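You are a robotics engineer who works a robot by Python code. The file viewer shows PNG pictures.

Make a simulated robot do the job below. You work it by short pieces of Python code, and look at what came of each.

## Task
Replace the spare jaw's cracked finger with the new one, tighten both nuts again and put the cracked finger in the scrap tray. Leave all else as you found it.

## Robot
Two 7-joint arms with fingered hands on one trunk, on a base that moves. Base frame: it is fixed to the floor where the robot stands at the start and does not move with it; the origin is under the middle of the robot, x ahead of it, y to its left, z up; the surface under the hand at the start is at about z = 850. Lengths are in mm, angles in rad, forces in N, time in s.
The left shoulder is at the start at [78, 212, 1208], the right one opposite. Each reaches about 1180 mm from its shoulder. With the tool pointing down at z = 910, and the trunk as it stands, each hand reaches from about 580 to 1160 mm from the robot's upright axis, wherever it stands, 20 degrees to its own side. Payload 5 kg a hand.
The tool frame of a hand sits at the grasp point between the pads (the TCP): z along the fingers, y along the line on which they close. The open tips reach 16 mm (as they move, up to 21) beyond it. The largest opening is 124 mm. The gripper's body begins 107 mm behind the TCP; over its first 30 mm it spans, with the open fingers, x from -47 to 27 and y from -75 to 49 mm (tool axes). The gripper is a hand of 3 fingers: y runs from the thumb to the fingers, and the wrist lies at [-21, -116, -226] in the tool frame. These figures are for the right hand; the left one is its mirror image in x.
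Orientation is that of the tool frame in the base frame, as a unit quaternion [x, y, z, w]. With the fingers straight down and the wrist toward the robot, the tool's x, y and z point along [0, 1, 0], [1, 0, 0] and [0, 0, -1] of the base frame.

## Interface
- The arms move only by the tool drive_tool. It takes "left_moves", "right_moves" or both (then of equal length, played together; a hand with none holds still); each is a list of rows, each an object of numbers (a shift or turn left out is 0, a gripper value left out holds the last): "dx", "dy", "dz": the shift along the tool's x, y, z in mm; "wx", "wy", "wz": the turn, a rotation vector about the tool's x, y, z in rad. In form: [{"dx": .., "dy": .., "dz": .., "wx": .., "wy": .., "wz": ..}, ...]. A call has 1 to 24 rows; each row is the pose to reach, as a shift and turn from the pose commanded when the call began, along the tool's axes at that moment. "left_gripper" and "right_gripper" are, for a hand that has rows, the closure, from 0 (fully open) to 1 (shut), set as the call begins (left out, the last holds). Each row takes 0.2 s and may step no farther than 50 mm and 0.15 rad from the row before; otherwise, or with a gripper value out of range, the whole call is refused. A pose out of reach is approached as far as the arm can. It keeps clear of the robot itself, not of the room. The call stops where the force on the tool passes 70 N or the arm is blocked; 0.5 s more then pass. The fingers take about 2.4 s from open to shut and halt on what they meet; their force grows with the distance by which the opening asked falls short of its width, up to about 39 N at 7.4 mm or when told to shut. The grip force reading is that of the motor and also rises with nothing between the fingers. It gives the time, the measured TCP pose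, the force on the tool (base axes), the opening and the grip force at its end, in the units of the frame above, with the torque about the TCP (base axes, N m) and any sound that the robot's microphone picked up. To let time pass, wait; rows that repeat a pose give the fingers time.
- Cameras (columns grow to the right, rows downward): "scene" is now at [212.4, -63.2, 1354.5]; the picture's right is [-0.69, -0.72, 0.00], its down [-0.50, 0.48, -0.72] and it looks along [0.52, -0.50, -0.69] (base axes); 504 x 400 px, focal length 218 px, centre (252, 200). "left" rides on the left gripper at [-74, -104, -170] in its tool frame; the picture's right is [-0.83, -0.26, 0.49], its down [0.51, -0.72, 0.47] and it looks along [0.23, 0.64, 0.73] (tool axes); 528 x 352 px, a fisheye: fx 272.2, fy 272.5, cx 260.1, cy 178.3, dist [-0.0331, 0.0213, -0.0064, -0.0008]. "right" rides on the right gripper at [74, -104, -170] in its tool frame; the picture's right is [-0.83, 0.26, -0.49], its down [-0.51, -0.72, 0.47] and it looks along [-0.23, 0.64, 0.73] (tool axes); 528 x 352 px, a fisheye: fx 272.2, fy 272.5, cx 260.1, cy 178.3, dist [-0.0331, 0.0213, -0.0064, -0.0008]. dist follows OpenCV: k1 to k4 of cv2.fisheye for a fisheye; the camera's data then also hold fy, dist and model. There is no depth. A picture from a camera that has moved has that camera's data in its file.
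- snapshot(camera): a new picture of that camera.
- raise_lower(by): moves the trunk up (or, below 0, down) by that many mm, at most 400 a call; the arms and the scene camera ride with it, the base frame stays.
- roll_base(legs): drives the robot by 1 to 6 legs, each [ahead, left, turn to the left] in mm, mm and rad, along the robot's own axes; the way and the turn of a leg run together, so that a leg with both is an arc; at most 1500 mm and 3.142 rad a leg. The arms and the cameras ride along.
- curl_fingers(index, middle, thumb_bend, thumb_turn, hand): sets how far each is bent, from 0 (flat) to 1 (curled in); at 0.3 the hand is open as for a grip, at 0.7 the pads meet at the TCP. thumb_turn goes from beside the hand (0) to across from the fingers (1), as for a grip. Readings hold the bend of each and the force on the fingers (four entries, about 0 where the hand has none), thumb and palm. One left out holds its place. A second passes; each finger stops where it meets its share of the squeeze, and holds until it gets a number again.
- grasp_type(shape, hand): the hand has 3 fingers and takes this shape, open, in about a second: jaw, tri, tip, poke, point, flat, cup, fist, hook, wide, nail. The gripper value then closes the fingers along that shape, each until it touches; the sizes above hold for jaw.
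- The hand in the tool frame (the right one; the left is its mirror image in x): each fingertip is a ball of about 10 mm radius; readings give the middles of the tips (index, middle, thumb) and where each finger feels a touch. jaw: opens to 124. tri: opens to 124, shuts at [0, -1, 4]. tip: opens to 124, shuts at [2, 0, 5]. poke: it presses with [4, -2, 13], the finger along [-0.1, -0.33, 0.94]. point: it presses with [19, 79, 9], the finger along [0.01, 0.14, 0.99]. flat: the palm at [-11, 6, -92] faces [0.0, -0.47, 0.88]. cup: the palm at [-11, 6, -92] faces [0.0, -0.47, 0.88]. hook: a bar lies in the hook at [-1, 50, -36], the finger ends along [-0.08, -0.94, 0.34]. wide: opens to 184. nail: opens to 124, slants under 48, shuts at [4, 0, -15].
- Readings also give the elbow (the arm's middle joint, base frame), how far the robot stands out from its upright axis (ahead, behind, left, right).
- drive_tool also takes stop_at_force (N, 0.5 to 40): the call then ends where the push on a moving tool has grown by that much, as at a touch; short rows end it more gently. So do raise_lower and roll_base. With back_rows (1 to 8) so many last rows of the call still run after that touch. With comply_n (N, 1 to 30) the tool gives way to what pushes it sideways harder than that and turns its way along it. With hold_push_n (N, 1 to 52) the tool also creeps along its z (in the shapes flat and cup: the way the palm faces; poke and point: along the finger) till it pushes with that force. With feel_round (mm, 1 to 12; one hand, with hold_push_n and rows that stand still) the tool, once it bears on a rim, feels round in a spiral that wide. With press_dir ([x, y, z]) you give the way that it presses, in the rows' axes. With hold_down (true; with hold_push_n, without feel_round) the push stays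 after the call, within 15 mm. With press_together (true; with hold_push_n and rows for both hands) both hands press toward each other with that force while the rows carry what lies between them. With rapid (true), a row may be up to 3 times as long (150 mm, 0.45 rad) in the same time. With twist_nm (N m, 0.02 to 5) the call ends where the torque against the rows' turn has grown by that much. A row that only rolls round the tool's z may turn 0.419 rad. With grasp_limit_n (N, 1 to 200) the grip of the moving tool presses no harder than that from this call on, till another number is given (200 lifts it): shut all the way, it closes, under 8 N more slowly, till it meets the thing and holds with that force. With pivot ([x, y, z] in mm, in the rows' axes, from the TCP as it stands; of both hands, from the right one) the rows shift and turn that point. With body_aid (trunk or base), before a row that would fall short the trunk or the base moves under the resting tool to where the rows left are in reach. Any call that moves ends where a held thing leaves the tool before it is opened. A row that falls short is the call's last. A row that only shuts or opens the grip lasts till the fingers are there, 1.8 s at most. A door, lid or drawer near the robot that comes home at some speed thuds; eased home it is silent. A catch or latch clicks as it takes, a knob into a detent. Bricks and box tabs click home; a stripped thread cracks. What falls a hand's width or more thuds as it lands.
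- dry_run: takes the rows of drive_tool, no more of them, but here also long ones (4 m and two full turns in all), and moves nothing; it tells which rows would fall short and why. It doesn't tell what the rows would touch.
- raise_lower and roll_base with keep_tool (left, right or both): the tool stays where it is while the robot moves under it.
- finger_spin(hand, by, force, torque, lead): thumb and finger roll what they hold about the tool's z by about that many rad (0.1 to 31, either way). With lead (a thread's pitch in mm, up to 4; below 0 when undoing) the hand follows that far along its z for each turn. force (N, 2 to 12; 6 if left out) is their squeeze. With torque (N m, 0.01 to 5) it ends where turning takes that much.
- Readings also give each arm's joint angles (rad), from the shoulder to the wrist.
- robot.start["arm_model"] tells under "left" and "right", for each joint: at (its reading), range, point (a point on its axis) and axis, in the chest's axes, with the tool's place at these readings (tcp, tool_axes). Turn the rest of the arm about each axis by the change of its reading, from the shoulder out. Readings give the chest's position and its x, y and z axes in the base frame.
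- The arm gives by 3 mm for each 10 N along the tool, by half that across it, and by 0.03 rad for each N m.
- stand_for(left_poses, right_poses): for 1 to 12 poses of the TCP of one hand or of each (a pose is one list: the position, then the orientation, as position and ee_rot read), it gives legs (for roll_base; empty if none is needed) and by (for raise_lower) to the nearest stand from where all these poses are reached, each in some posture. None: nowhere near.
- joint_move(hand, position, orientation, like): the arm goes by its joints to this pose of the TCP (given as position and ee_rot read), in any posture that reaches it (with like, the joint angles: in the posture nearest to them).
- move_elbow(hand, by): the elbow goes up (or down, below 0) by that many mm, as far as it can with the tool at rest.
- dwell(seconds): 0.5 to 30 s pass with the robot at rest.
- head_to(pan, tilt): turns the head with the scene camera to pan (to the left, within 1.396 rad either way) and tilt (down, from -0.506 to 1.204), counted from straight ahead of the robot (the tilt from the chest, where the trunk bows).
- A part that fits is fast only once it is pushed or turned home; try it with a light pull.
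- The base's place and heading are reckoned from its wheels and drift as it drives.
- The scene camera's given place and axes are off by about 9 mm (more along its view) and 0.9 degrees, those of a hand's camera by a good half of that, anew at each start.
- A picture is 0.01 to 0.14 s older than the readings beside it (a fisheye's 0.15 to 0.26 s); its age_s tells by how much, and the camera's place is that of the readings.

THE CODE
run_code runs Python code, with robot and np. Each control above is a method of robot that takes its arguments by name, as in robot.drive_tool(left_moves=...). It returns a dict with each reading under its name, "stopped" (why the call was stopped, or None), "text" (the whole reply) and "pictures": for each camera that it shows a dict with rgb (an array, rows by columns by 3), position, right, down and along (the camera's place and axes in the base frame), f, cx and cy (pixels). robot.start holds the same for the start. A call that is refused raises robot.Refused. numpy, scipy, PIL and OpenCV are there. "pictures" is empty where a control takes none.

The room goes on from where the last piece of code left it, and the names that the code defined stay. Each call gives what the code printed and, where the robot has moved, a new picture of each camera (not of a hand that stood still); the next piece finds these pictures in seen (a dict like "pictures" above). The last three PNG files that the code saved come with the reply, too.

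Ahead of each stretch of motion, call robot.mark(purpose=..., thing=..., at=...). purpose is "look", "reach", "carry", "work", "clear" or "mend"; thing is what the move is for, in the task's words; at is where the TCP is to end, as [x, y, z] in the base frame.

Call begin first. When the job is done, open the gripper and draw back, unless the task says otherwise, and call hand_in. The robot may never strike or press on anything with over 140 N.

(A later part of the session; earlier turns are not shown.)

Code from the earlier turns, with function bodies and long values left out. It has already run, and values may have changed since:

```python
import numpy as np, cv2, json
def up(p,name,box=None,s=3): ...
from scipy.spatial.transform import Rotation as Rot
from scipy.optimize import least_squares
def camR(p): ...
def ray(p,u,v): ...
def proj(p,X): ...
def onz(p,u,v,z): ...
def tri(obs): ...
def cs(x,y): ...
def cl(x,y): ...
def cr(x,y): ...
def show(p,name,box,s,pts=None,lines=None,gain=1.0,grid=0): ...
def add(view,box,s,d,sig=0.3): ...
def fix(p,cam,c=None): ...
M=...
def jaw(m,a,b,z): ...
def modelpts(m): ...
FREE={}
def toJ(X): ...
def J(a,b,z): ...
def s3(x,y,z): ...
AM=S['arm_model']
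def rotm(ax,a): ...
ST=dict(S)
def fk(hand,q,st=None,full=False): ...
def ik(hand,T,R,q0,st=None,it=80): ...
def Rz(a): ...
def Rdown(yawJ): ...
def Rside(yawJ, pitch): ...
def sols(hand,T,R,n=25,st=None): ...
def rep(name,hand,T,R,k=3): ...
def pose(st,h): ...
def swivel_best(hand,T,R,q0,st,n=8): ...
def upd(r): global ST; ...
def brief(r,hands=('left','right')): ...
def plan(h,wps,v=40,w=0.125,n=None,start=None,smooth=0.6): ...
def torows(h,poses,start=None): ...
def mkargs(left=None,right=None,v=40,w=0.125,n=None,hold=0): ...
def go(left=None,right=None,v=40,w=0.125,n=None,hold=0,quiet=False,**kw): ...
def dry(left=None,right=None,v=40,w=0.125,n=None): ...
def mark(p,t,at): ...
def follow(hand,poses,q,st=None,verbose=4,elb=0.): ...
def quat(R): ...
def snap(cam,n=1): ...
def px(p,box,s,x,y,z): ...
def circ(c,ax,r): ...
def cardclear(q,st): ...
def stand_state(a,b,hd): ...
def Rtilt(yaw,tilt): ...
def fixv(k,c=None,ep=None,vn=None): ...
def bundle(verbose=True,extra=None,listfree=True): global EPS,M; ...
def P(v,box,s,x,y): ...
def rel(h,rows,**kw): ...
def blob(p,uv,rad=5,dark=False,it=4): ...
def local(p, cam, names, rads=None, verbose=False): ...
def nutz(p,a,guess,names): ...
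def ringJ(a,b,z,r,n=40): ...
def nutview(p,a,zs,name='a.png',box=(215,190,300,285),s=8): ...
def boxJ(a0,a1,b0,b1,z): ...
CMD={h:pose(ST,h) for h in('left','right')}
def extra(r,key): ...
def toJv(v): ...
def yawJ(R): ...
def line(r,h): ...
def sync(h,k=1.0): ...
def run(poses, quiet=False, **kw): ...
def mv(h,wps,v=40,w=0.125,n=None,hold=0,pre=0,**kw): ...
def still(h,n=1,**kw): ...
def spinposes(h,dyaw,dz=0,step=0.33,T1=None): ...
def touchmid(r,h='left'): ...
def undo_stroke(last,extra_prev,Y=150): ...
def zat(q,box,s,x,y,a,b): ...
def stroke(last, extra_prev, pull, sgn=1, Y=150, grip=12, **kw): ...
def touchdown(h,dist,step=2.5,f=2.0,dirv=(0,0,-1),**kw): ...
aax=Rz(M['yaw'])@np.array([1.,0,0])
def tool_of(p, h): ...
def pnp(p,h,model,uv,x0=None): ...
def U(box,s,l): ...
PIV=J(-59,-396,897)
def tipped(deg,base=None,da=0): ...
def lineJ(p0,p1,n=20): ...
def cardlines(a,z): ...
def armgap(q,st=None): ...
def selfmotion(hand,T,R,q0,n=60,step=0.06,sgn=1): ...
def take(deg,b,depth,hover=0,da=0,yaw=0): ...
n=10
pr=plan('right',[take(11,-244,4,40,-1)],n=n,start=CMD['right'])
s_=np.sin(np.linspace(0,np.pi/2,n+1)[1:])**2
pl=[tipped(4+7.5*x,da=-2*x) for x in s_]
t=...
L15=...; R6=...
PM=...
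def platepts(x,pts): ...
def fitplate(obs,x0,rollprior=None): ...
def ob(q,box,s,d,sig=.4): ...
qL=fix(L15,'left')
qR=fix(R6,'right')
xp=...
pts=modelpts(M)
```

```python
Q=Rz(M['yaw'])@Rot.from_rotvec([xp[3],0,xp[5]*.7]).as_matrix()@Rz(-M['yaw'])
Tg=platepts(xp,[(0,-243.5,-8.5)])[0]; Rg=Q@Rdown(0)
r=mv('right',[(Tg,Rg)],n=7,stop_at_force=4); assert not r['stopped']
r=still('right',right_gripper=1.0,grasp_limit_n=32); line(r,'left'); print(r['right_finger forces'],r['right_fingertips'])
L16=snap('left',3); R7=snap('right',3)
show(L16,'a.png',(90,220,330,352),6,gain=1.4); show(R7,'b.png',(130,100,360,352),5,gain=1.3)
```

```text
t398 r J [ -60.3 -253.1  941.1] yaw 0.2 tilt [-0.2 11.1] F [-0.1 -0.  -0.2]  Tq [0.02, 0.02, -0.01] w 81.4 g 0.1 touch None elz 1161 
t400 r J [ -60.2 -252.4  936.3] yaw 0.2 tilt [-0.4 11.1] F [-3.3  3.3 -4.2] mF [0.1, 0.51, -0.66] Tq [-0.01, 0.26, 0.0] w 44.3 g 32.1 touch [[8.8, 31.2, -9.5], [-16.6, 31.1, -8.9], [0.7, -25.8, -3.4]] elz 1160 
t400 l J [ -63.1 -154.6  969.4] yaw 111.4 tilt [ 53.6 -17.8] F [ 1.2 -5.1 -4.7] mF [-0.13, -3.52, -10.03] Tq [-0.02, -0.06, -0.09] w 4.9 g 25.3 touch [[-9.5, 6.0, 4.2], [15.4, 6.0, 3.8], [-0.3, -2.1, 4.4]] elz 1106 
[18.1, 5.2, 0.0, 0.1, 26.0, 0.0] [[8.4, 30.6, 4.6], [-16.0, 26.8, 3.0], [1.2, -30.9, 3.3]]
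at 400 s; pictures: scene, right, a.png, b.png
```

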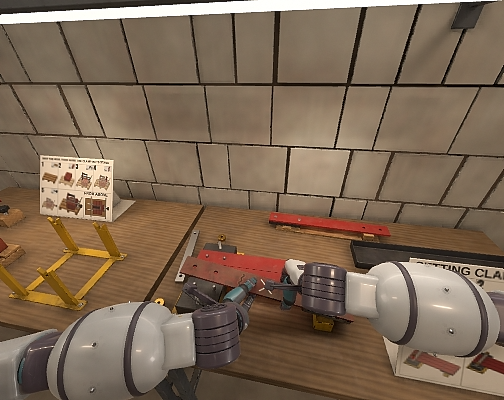

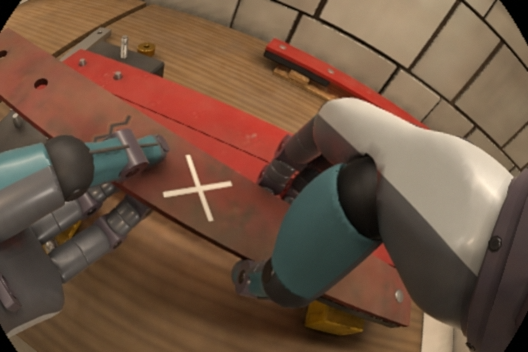

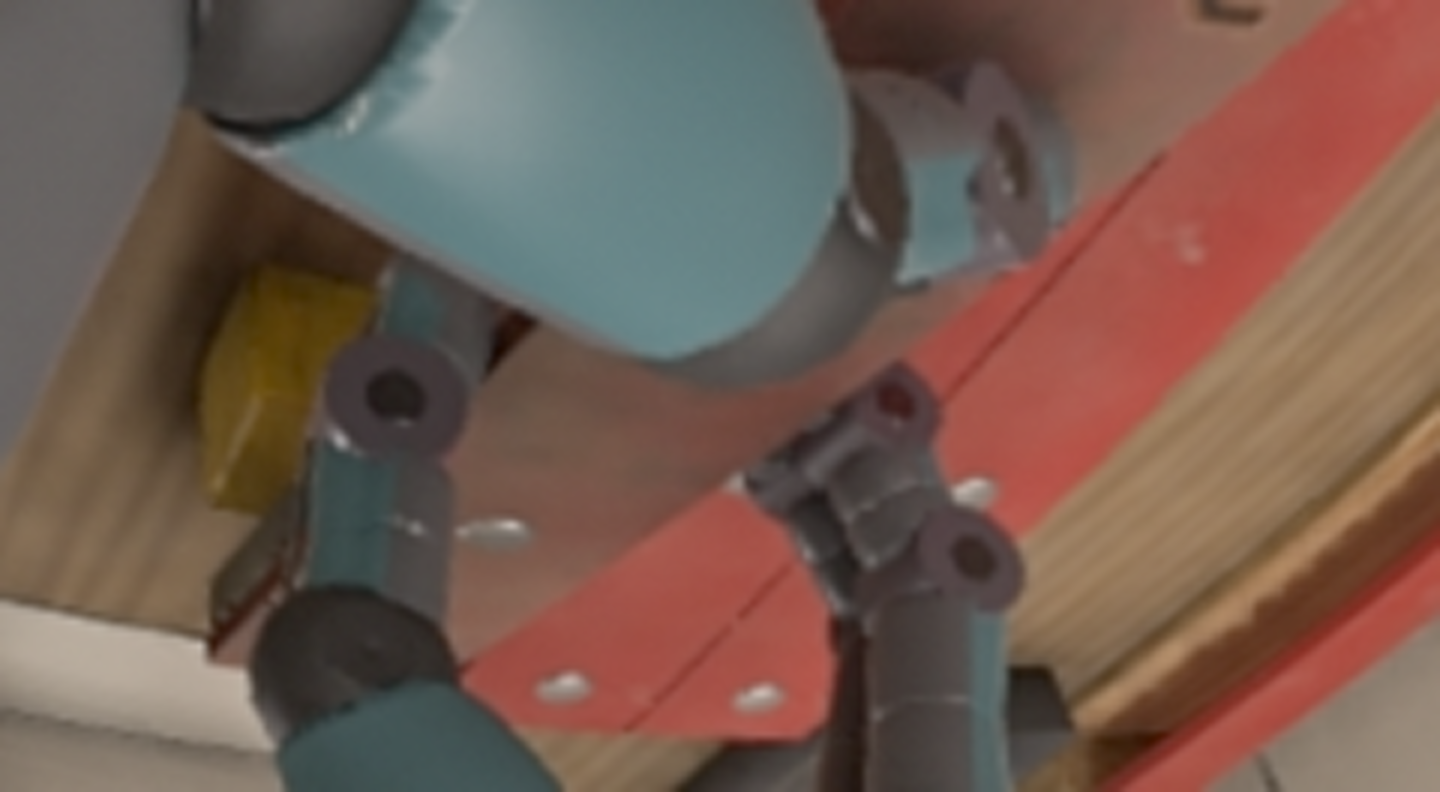

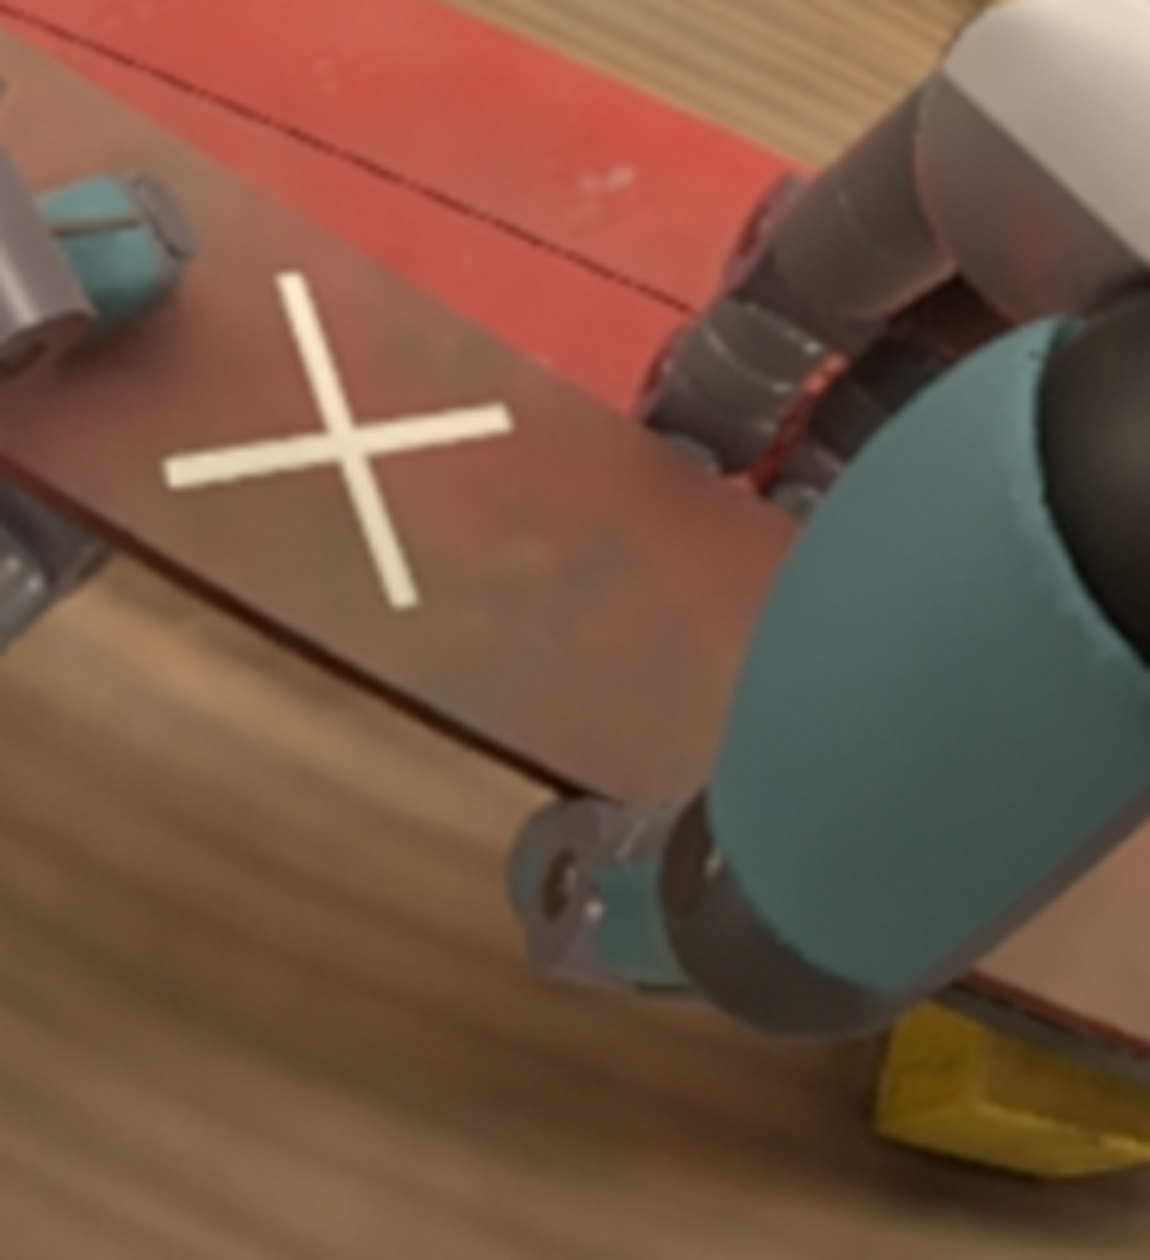

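```python
def both_rot(deg,center,shift,n,hold=4,**kw):
    s_=np.sin(np.linspace(0,np.pi/2,n+1)[1:])**2; out={}
    for h in('left','right'):
        T0,R0_=CMD[h]; p=[]
        for x in s_:
            Q=rotm(aax,np.radians(deg*x)); p.append((center+Q@(T0-center)+np.array(shift)*x,Q@R0_))
        out[h]=p+[p[-1]]*hold
    return run(out,**kw)
def balance(r):
    Fs=np.zeros(3);Mo=np.zeros(3)
    for h in('left','right'):
        F=toJv(r.get(h+'_mean force',r[h+'_ft_force'])); P_=toJ(pose(r,h)[0])-[0,0,950]; Fs+=F; Mo+=np.cross(P_,F)+1000*toJv(r[h+'_wrist_torque'])
    print('sum F',Fs,'CoM a,b',-Mo[1]/Fs[2],Mo[0]/Fs[2])
mark('carry','cracked finger',J(205,-850,880))
r=both_rot(-5.5,CMD['left'][0].copy(),[0,0,2],7,right_gripper=1.0,grasp_limit_n=38); balance(r); print(r['right_finger forces'],r['left_finger forces'])
L17=snap('left',3); R8=snap('right',3)
show(L17,'a.png',(60,0,528,352),3,gain=1.3); show(R8,'b.png',(0,20,440,352),3,gain=1.3)
```

```text
t402 l J [ -62.3 -153.4  972.6] yaw 123.1 tilt [ 53.6 -18.9] F [ 0. -3.  2.] mF [-0.23, -3.18, 1.89] Tq [0.01, -0.12, -0.02] w 3.7 g 37.5 touch [[-9.0, 3.7, 3.3], [15.4, 6.9, 3.6], [0.0, -2.5, 3.6]] elz 1107 
t402 r J [ -61.7 -253.5  942.3] yaw -0.0 tilt [-0.8  6.3] F [ -2.9   3.9 -17.1] mF [-3.17, 3.52, -16.94] Tq [0.09, 0.34, -0.18] w 37.7 g 38.2 touch [[8.6, 32.9, -12.2], [-15.4, 33.3, -10.2], [0.3, -25.8, -2.7]] elz 1159 
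sum F [ -3.4   0.3 -15.1] CoM a,b -45.84933414803415 -279.38515257913195
[24.5, 10.1, 0.0, 0.0, 32.7, 0.0] [20.7, 16.2, 0.0, 0.0, 39.3, 0.0]
at 402 s; pictures: scene, right, left, a.png, b.png
```

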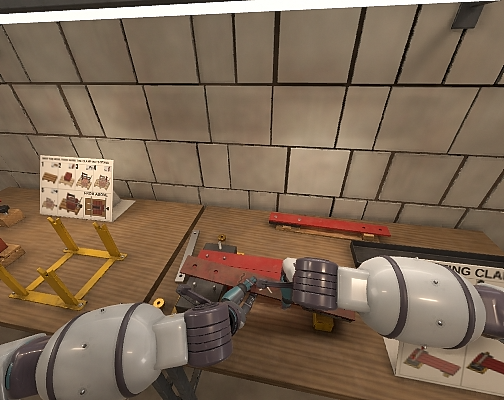

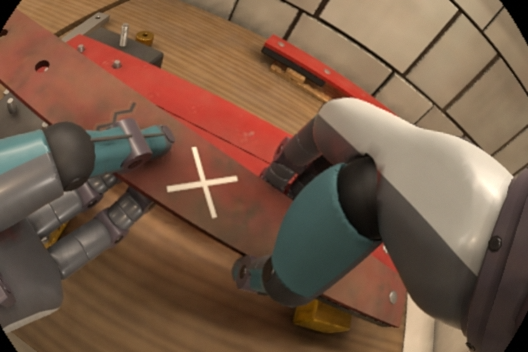

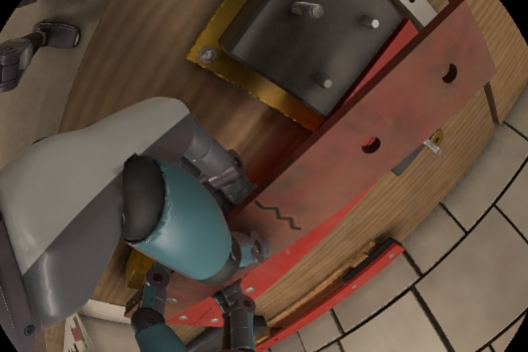

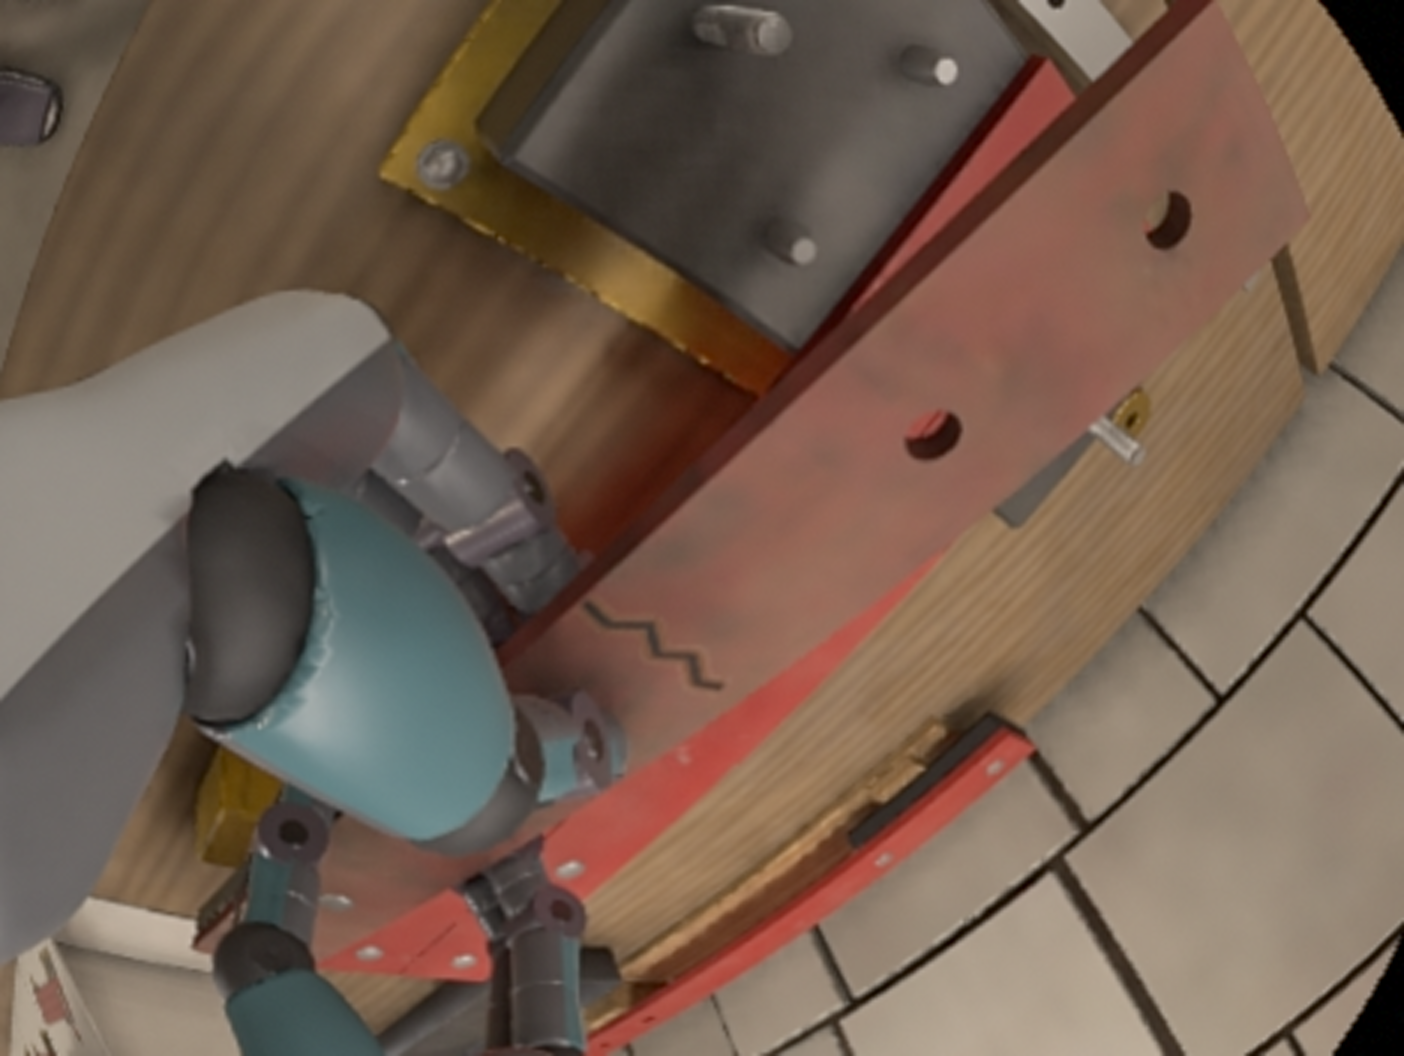

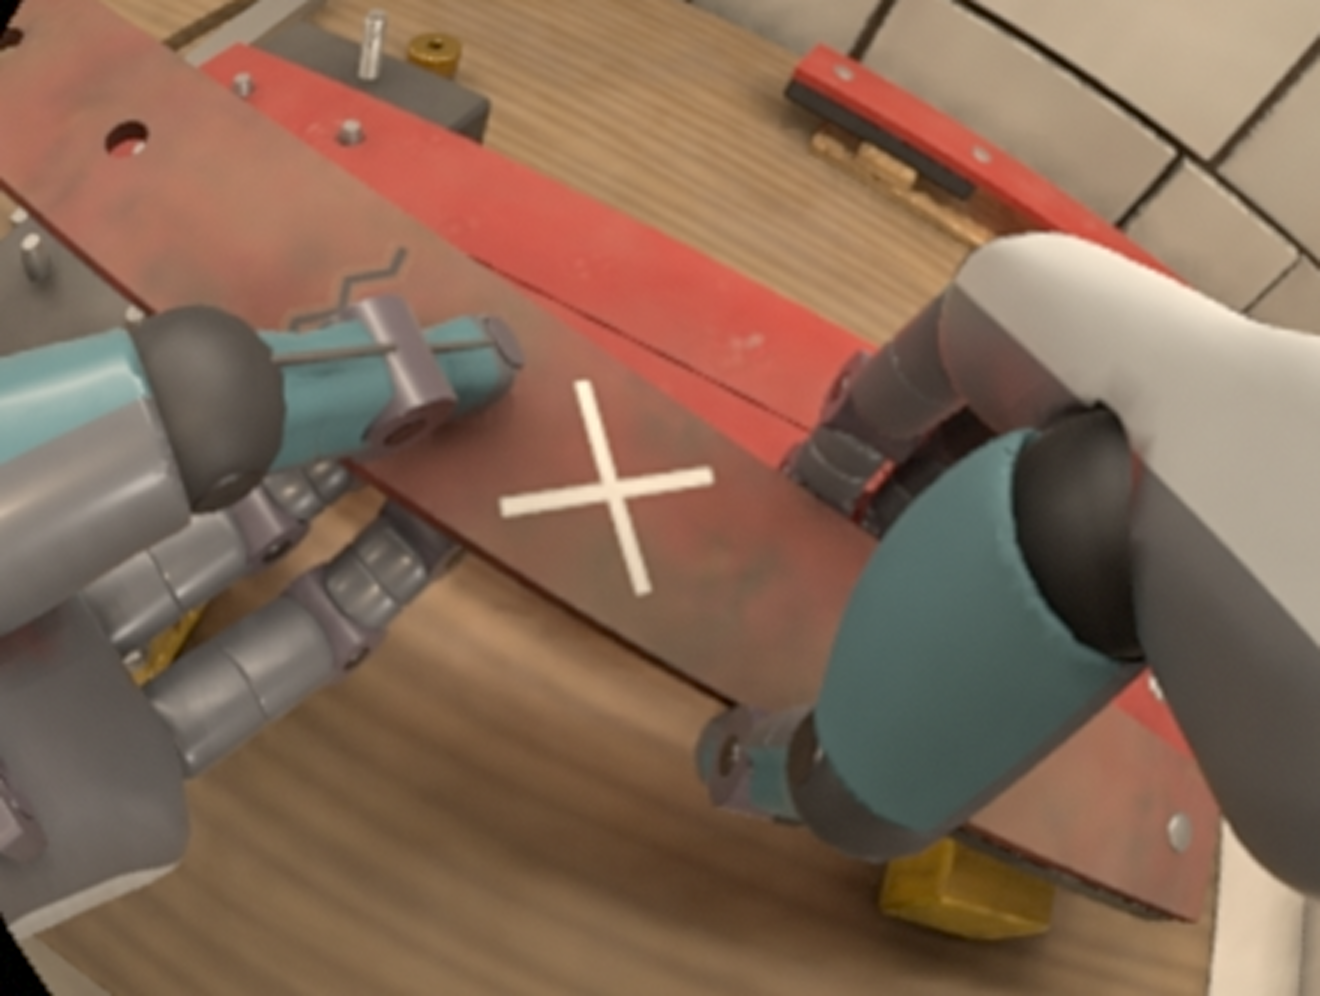

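```python
qL=fix(L17,'left'); qR=fix(R8,'right')
xp=fitplate(ob(qL,(60,0),3,{'hL':(1169,220),'hR':(933,435),'rootF':(1310,214),'r1':(335,903),'tipN':(192,948)})+ob(qR,(0,20),3,{'hR':(127,139),'X':(612,489),'r2':(1179,833),'tipN':(1196,920)}),xp)
for n,p_ in dict(tipF_top=(29.3,-440,0),tipF_bot=(29.3,-440,-8),padF_tip=(28,-440,-22),padN_tip=(-28,-440,-22),padF_sup=(28,-396,-22),padN_sup=(-28,-396,-22),padF_root=(28,-280,-22),com=(0,-246,-4),lp=(0,-144,-4)).items(): print(n,toJ(platepts(xp,[p_])[0]))
T,R=pose(ST,'right'); print('tips',[toJ(T+R@t) for t in ST['right_fingertips']])
print(r['text'][:1500])
```

```text
plate at holes [ -59.6  -15.9 1004.4] rot deg [11.07, -5.85, -0.7] res [('hL', [-0.3, -0.1]), ('hR', [0.1, -0.0]), ('rootF', [-0.5, 1.1]), ('r1', [0.1, -0.3]), ('tipN', [-0.3, 0.4]), ('hR', [-1.1, -0.2]), ('X', [-0.3, 0.0]), ('r2', [-0.2, -1.0]), ('tipN', [0.1, 0.4])]
tipF_top [ -31.5 -448.4  922.7]
tipF_bot [ -30.6 -446.8  914.9]
padF_tip [ -30.5 -444.1  901.1]
padN_tip [ -86.2 -442.9  895.5]
padF_sup [ -30.4 -401.   909.6]
padN_sup [ -86.1 -399.7  904. ]
padF_root [ -30.1 -287.1  931.9]
com [ -59.8 -256.6  953.2]
lp [ -59.5 -156.5  972.8]
tips [array([ -32.9, -244.2,  938.1]), array([ -37.8, -268.1,  937.5]), array([ -91.8, -252. ,  939.7])]
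t: 402.1
left_position: [551.7, -345.1, 972.6]
left_ee_rot: [-0.288, 0.695, -0.581, 0.312]
left_ft_force: [-1.0, -2.8, 2.0]
left_mean force: [-1.3, -2.91, 1.89]
left_wrist_torque: [-0.03, -0.12, -0.02]
left_width: 3.7
left_grasp_force: 37.5
left_shape: jaw
left_bend: [0.7, 0.68, 0.69, 1.0]
left_finger forces: [20.7, 16.2, 0.0, 0.0, 39.3, 0.0]
left_fingertips: [[-9.7, 10.3, 4.5], [15.7, 12.9, 5.0], [1.0, -9.4, 3.2]]
left_touch: [[-9.0, 3.7, 3.3], [15.4, 6.9, 3.6], [0.0, -2.5, 3.6]]
left_joint angles: [1.028, 0.714, -1.449, 2.276, 0.22, -1.216, -2.189]
left_elbow: [344.4, 203.3, 1107.0]
right_position: [518.3, -439.4, 942.3]
right_ee_rot: [0.817, 0.573, 0.041, -0.037]
right_ft_force: [-1.4, 4.7, -17.1]
right_mean force: [-1.79, 4.39, -16.94]
right_wrist_torque: [0.2, 0.29, -0.18]
right_width: 37.7
right_grasp_force: 38.2
right_shape: jaw
right_bend: [0.59, 0.62, 0.57, 1.0]
right_finger forces: [24.5, 10.1, 0.0, 0.0, 32.7, 0.0]
right_fingertips: [[8.8, 28.8, 4.8], [-15.0, 23.9, 2.9], [1.1, -30.1, 3.1]]
right_touch: [[8.6, 32.9, -12.2], [-15.4, 33.3, -10.2], [0.3, -25.8, -2.7]]
right_joint angles: [1.056, 0.901, -1.3, 2.299, 0.421, -1.534, 1.616]
right_elbow: [222.7, -853.5, 1158.9]
left joints allow a turn about the tool's z of: [1.745, -5.76]
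right joints allow a turn about the tool's z of: [1.222, -4.538]
trunk travel left (down, up): [-545.0, 19.0]
robot x, y, heading: [-6.2, -268.4, -0.089]
stands out: [603.0, 260.0, 577.0, 649.0]
chest position: [-0.4, -265.8, 1366.9]
chest
at 402 s; pictures: none, as the robot has not moved
```

```python
r=both_rot(-2,CMD['right'][0].copy(),-aax*4+[0,0,28],6); balance(r); print(r['right_finger forces'],r['left_finger forces'])
L18=snap('left',3); R9=snap('right',3)
show(L18,'a.png',(60,0,528,352),3,gain=1.3); show(R9,'b.png',(0,20,440,352),3,gain=1.3)
```

```text
t404 l J [ -68.7 -151.9  997.6] yaw 130.3 tilt [ 53.5 -19.3] F [-0.5 -4.4  3.9] mF [-0.05, -3.88, 3.63] Tq [-0.04, -0.18, 0.03] w 3.4 g 38.0 touch [[-9.9, 4.1, 3.4], [15.1, 6.1, 3.2], [0.2, -4.0, 4.8]] elz 1116 
t404 r J [ -64.3 -254.2  977.8] yaw 0.4 tilt [-0.7  4. ] F [  0.7   4.2 -23.9] mF [0.59, 4.04, -23.04] Tq [-0.07, 0.32, -0.09] w 37.3 g 38.5 touch [[10.1, 32.8, -11.8], [-15.4, 33.0, -11.7], [0.2, -23.3, -2.6]] elz 1170 
sum F [  0.5   0.2 -19.4] CoM a,b -55.52029517585533 -271.1526949360258
[28.3, 5.9, 0.1, 0.0, 32.2, 0.0] [23.1, 13.3, 0.0, 0.0, 40.2, 0.0]
at 404 s; pictures: scene, right, left, a.png, b.png
```

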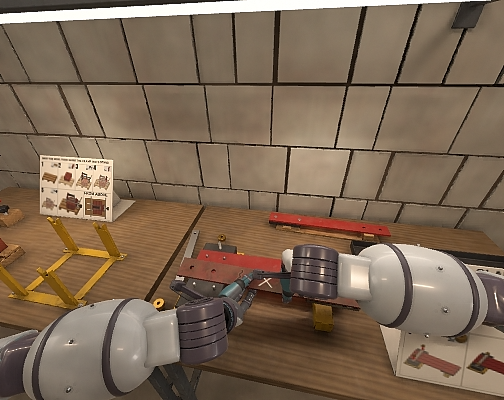

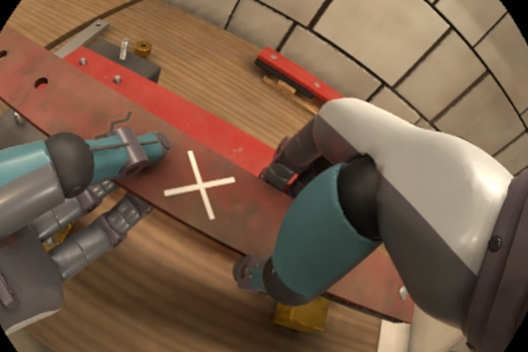

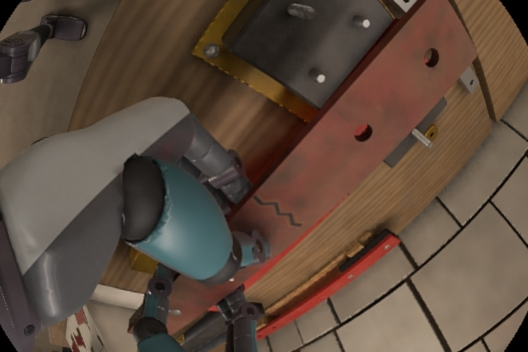

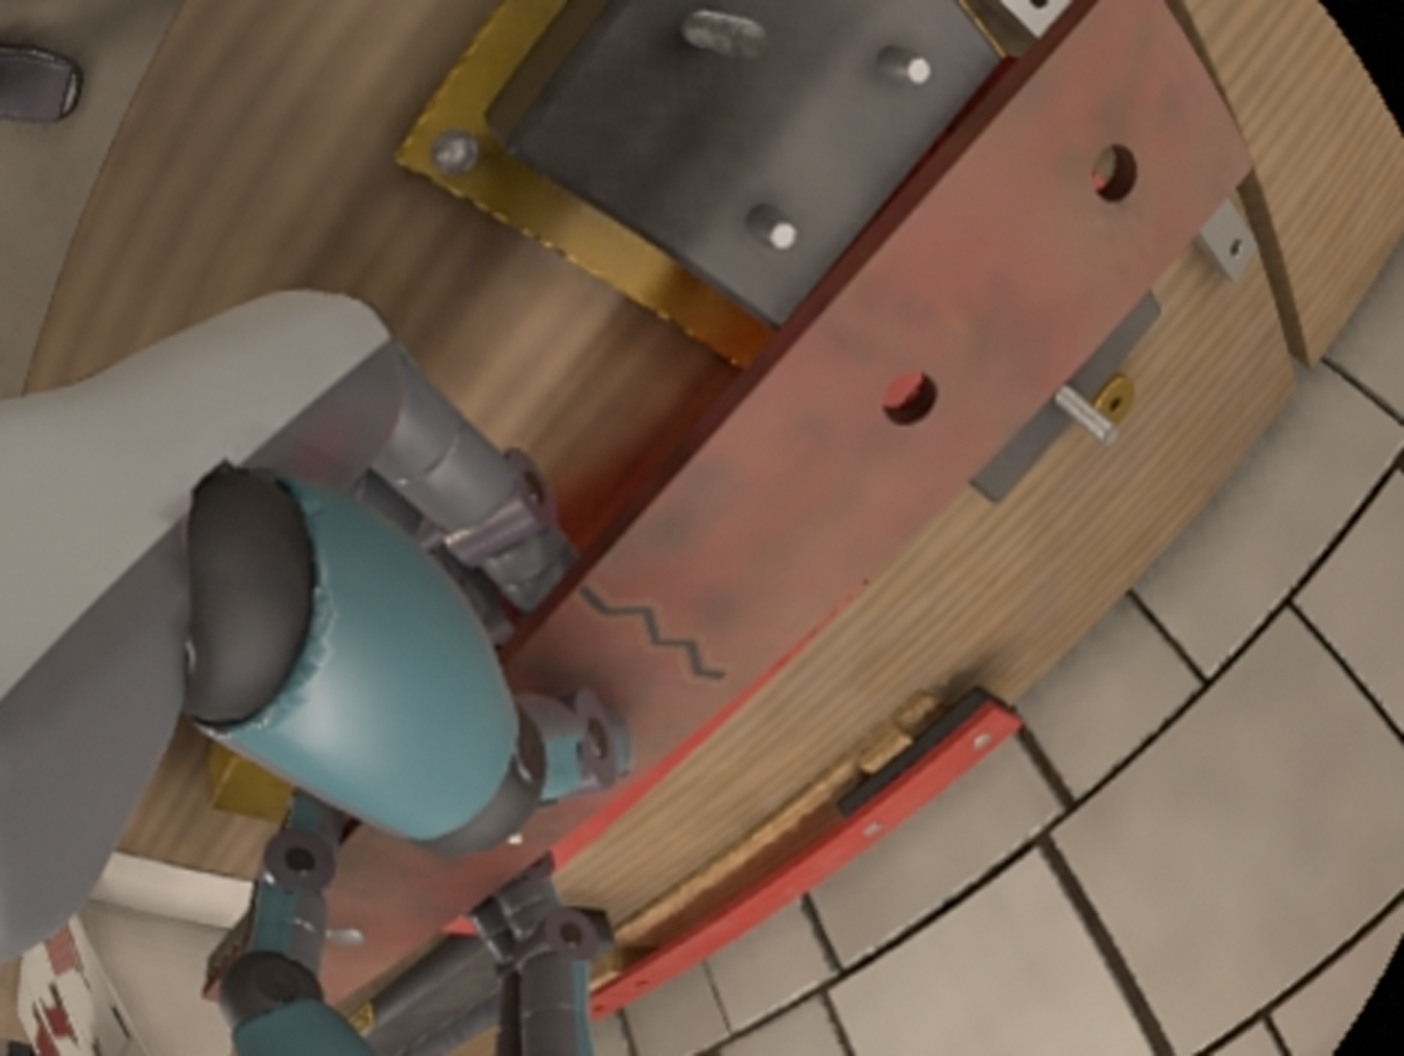

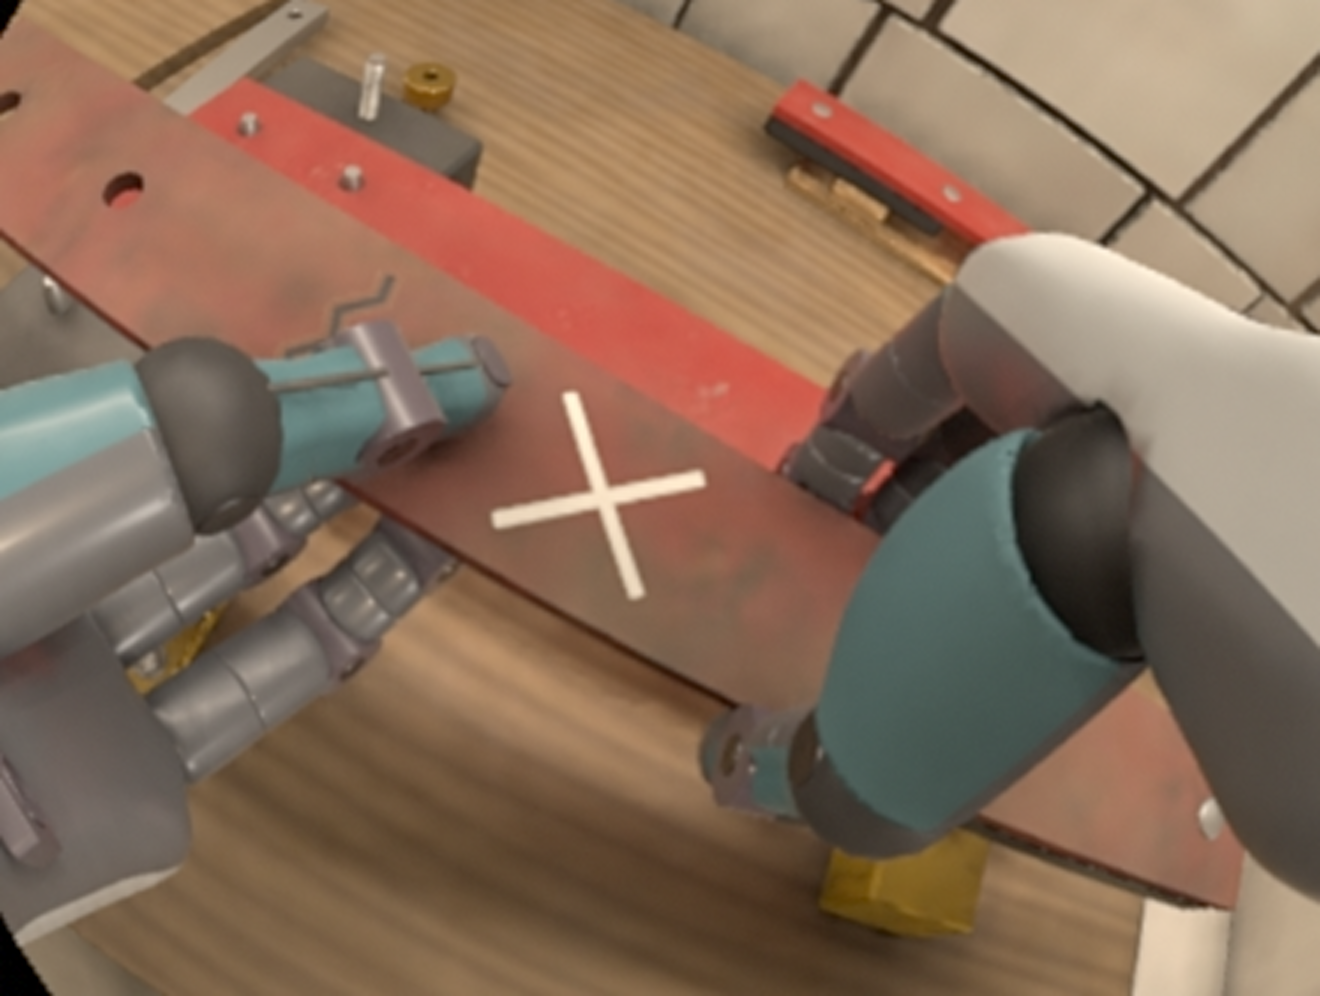

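```python
qL=fix(L18,'left'); qR=fix(R9,'right')
xp=fitplate(ob(qL,(60,0),3,{'hL':(1114,172),'hR':(910,398),'rootF':(1253,164),'r1':(346,935),'tipN':(204,997)})+ob(qR,(0,20),3,{'hR':(124,190),'X':(603,496),'r2':(1214,820),'tipN':(1230,908)}),xp)
for n,p_ in dict(padF_tip=(28,-440,-22),padN_tip=(-28,-440,-22),com=(0,-260,-4),lp=(0,-144,-4)).items(): print(n,toJ(platepts(xp,[p_])[0]))
def inplate(X): return Rot.from_rotvec(xp[3:]).as_matrix().T@(toJ(X)-xp[:3])
print('right TCP in plate',inplate(pose(ST,'right')[0]),'left',inplate(pose(ST,'left')[0]),'CoM',inplate(J(-62,-271.2,980)))
print('cmd',toJ(CMD['right'][0]),toJ(CMD['left'][0]))
scx=snap('scene',3); pts=modelpts(M)
show(scx,'a.png',(160,230,380,345),6,gain=1.2,pts=proj(fix(scx,'scene'),list(pts.values())))
show(L18,'b.png',(330,0,440,110),9,gain=1.6,pts=proj(qL,[pts['rootNM'],pts['pinN_L'],pts['pinN_R']]),lines=[proj(qL,lineJ((-29.3,66,919.1),(-29.3,-60,919.1))),proj(qL,lineJ((-29.3,66,911.1),(-29.3,-60,911.1)))])
```

```text
plate at holes [ -66.   -11.2 1009.3] rot deg [3.77, -9.15, 0.51] res [('hL', [0.2, 0.7]), ('hR', [1.2, -0.4]), ('rootF', [0.2, 1.2]), ('r1', [0.9, 0.7]), ('tipN', [-0.3, 0.3]), ('hR', [-0.9, 2.2]), ('X', [-0.7, 1.4]), ('r2', [-0.8, -1.3]), ('tipN', [0.7, 0.3])]
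padF_tip [ -28.7 -448.7  963.6]
padN_tip [ -84.  -448.9  954.7]
com [ -61.7 -270.4  988.6]
lp [ -63.3 -154.6  996.1]
right TCP in plate [  -4.2 -244.5  -15.3] left [  -5.  -141.1   -1.8] CoM [  -1.7 -261.4  -12.3]
cmd [ -64.3 -254.2  977.8] [ -68.5 -151.5  992.4]
at 404 s; pictures: a.png, b.png
```

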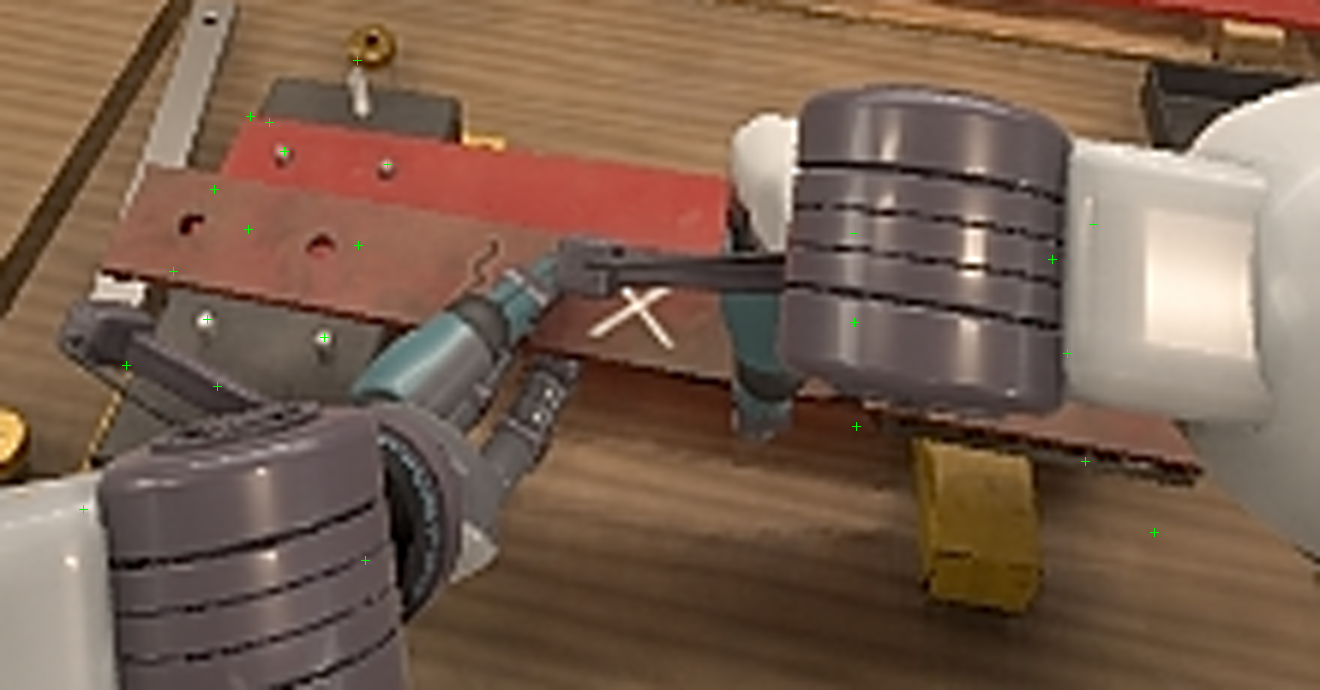

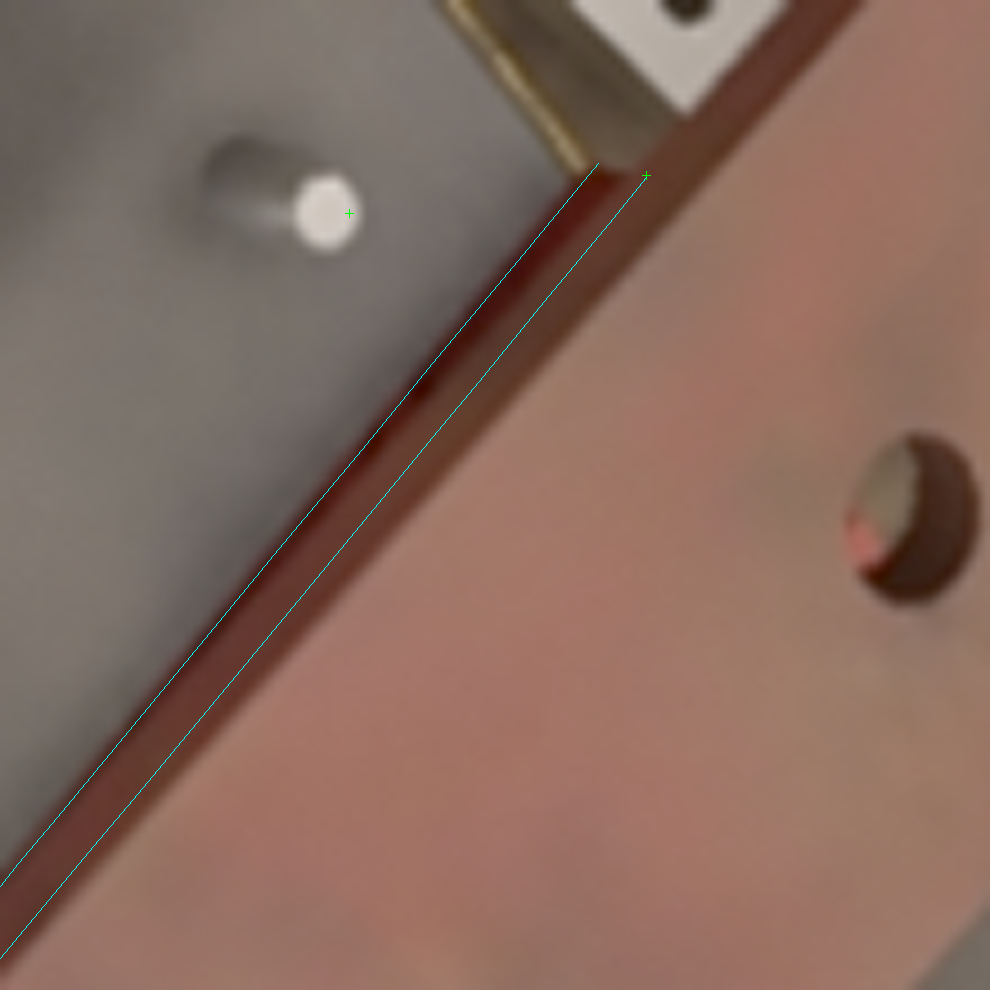

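```python
Pc=platepts(xp,[(0,-440,-22)])[0]
shift=J(12,-429,926)-Pc
mark('mend','cracked finger',CMD['right'][0]+shift)
# first over the neighbour, then down
def both_path(keys,center,n,hold=0,**kw):
    ks=np.array([np.r_[0,0,0,0]]+[np.r_[d,s] for d,s in keys],float); c=np.r_[0,np.cumsum(np.linalg.norm(np.diff(ks,axis=0)*[3,1,1,1],axis=1))]
    s_=np.sin(np.linspace(0,np.pi/2,n+1)[1:])**2*c[-1]; out={}
    for h in('left','right'):
        T0,R0_=CMD[h]; p=[]
        for x in s_:
            k=np.array([np.interp(x,c,ks[:,i]) for i in range(4)]); Q=rotm(aax,np.radians(k[0])); p.append((center+Q@(T0-center)+k[1:],Q@R0_))
        out[h]=p+[p[-1]]*hold
    return out
ps=both_path([(3,shift*[.9,.9,.45]),(5.2,shift)],Pc,11)
print(toJ(ps['left'][-1][0]),toJ(ps['right'][-1][0]))
t=robot.dry_run(left_moves=torows('left',ps['left'],CMD['left']),right_moves=torows('right',ps['right'],CMD['right']))['text']; print(t[:200])
assert t.startswith('every row')
r=run(ps); balance(r)
r=run(both_path([(0.8,np.array([0,0,-5.]))],CMD['left'][0].copy(),4,hold=3)); balance(r)
```

```text
[  -0.2 -136.   986. ] [   4.1 -236.9  962.2]
every row is in reach
left fingertips at the last pose, as now bent (base frame): [[626.0, -343.0, 977.0], [609.0, -361.0, 972.0], [619.0, -354.0, 997.0]]
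right fingertips at the last pose, as now ben
t407 l J [   1.1 -137.5  990.9] yaw 114.6 tilt [ 53.6 -18.4] F [ 0.3 -5.2  2.9]  Tq [-0.06, -0.2, -0.05] w 3.4 g 38.0 touch [[-9.4, 3.7, 3.4], [14.1, 5.9, 3.1], [-1.1, -3.6, 4.0]] elz 1128 
t407 r J [   3.8 -237.8  962.4] yaw 0.2 tilt [-0.7  8.7] F [  0.8   4.3 -21.8]  Tq [-0.04, 0.32, -0.05] w 37.0 g 37.8 touch [[10.1, 32.6, -11.7], [-15.4, 33.6, -11.9], [-0.3, -23.5, -3.6]] elz 1170 
sum F [  1.1  -0.9 -18.9] CoM a,b 11.433250843468945 -256.6284198764315
t408 l J [   0.5 -137.6  984.1] yaw 114.5 tilt [ 53.6 -18.1] F [ 0.  -3.3  1.2] mF [0.39, -3.09, 0.91] Tq [-0.04, -0.24, -0.02] w 3.3 g 37.7 touch [[-9.1, 5.1, 2.9], [15.1, 5.2, 3.4], [-1.1, -4.4, 5.1]] elz 1127 
t408 r J [   3.8 -235.5  957.2] yaw 0.2 tilt [-0.6  9.6] F [ -1.    4.8 -18.7] mF [-0.16, 3.35, -18.78] Tq [-0.13, 0.37, -0.07] w 37.1 g 37.7 touch [[10.4, 33.3, -12.2], [-15.1, 33.3, -13.2], [0.2, -24.0, -4.6]] elz 1165 
sum F [  0.2   0.3 -17.9] CoM a,b 11.867758465365611 -235.24841483933136
at 408 s; pictures: scene, right, left
```

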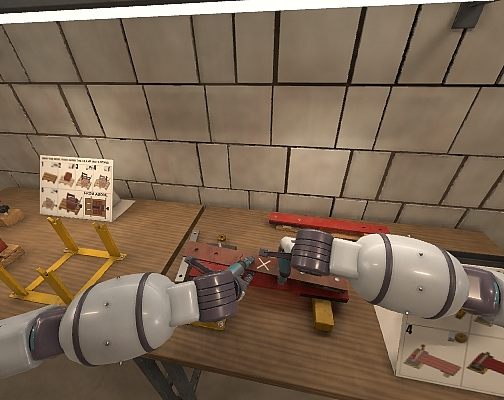

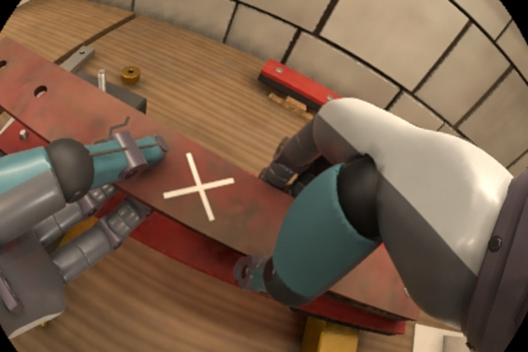

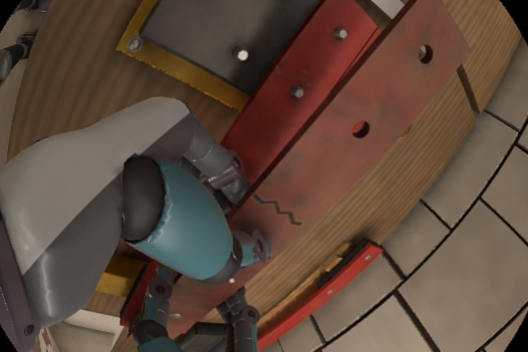

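```python
T0,R0_=CMD['right']
r=run({'right':[(T0-[0,0,z],R0_) for z in(1.5,3,4,4)]},quiet=True)
r=run({'right':[CMD['right']]*8},right_gripper=0.33); line(r,'left')
L19=snap('left',3); R10=snap('right',3)
show(L19,'a.png',(60,0,528,352),3,gain=1.3); show(R10,'b.png',(0,20,440,352),3,gain=1.3)
```

```text
t414 r J [   2.4 -237.2  958.1] yaw 0.1 tilt [0.1 9.7] F [-0.6  0.1 -0.3] mF [0.51, 0.5, -2.52] Tq [-0.03, -0.01, 0.0] w 83.3 g 0.0 touch None elz 1166 
t414 l J [   1.1 -136.8  979.6] yaw 115.9 tilt [ 53.6 -17.9] F [ -0.4  -0.5 -13.3] mF [0.08, -0.79, -10.41] Tq [0.02, 0.05, 0.08] w 3.0 g 38.0 touch [[-8.5, 5.4, 3.8], [14.1, 5.4, 2.4], [-0.8, -3.3, 4.4]] elz 1125
at 414 s; pictures: scene, right, a.png, b.png
```

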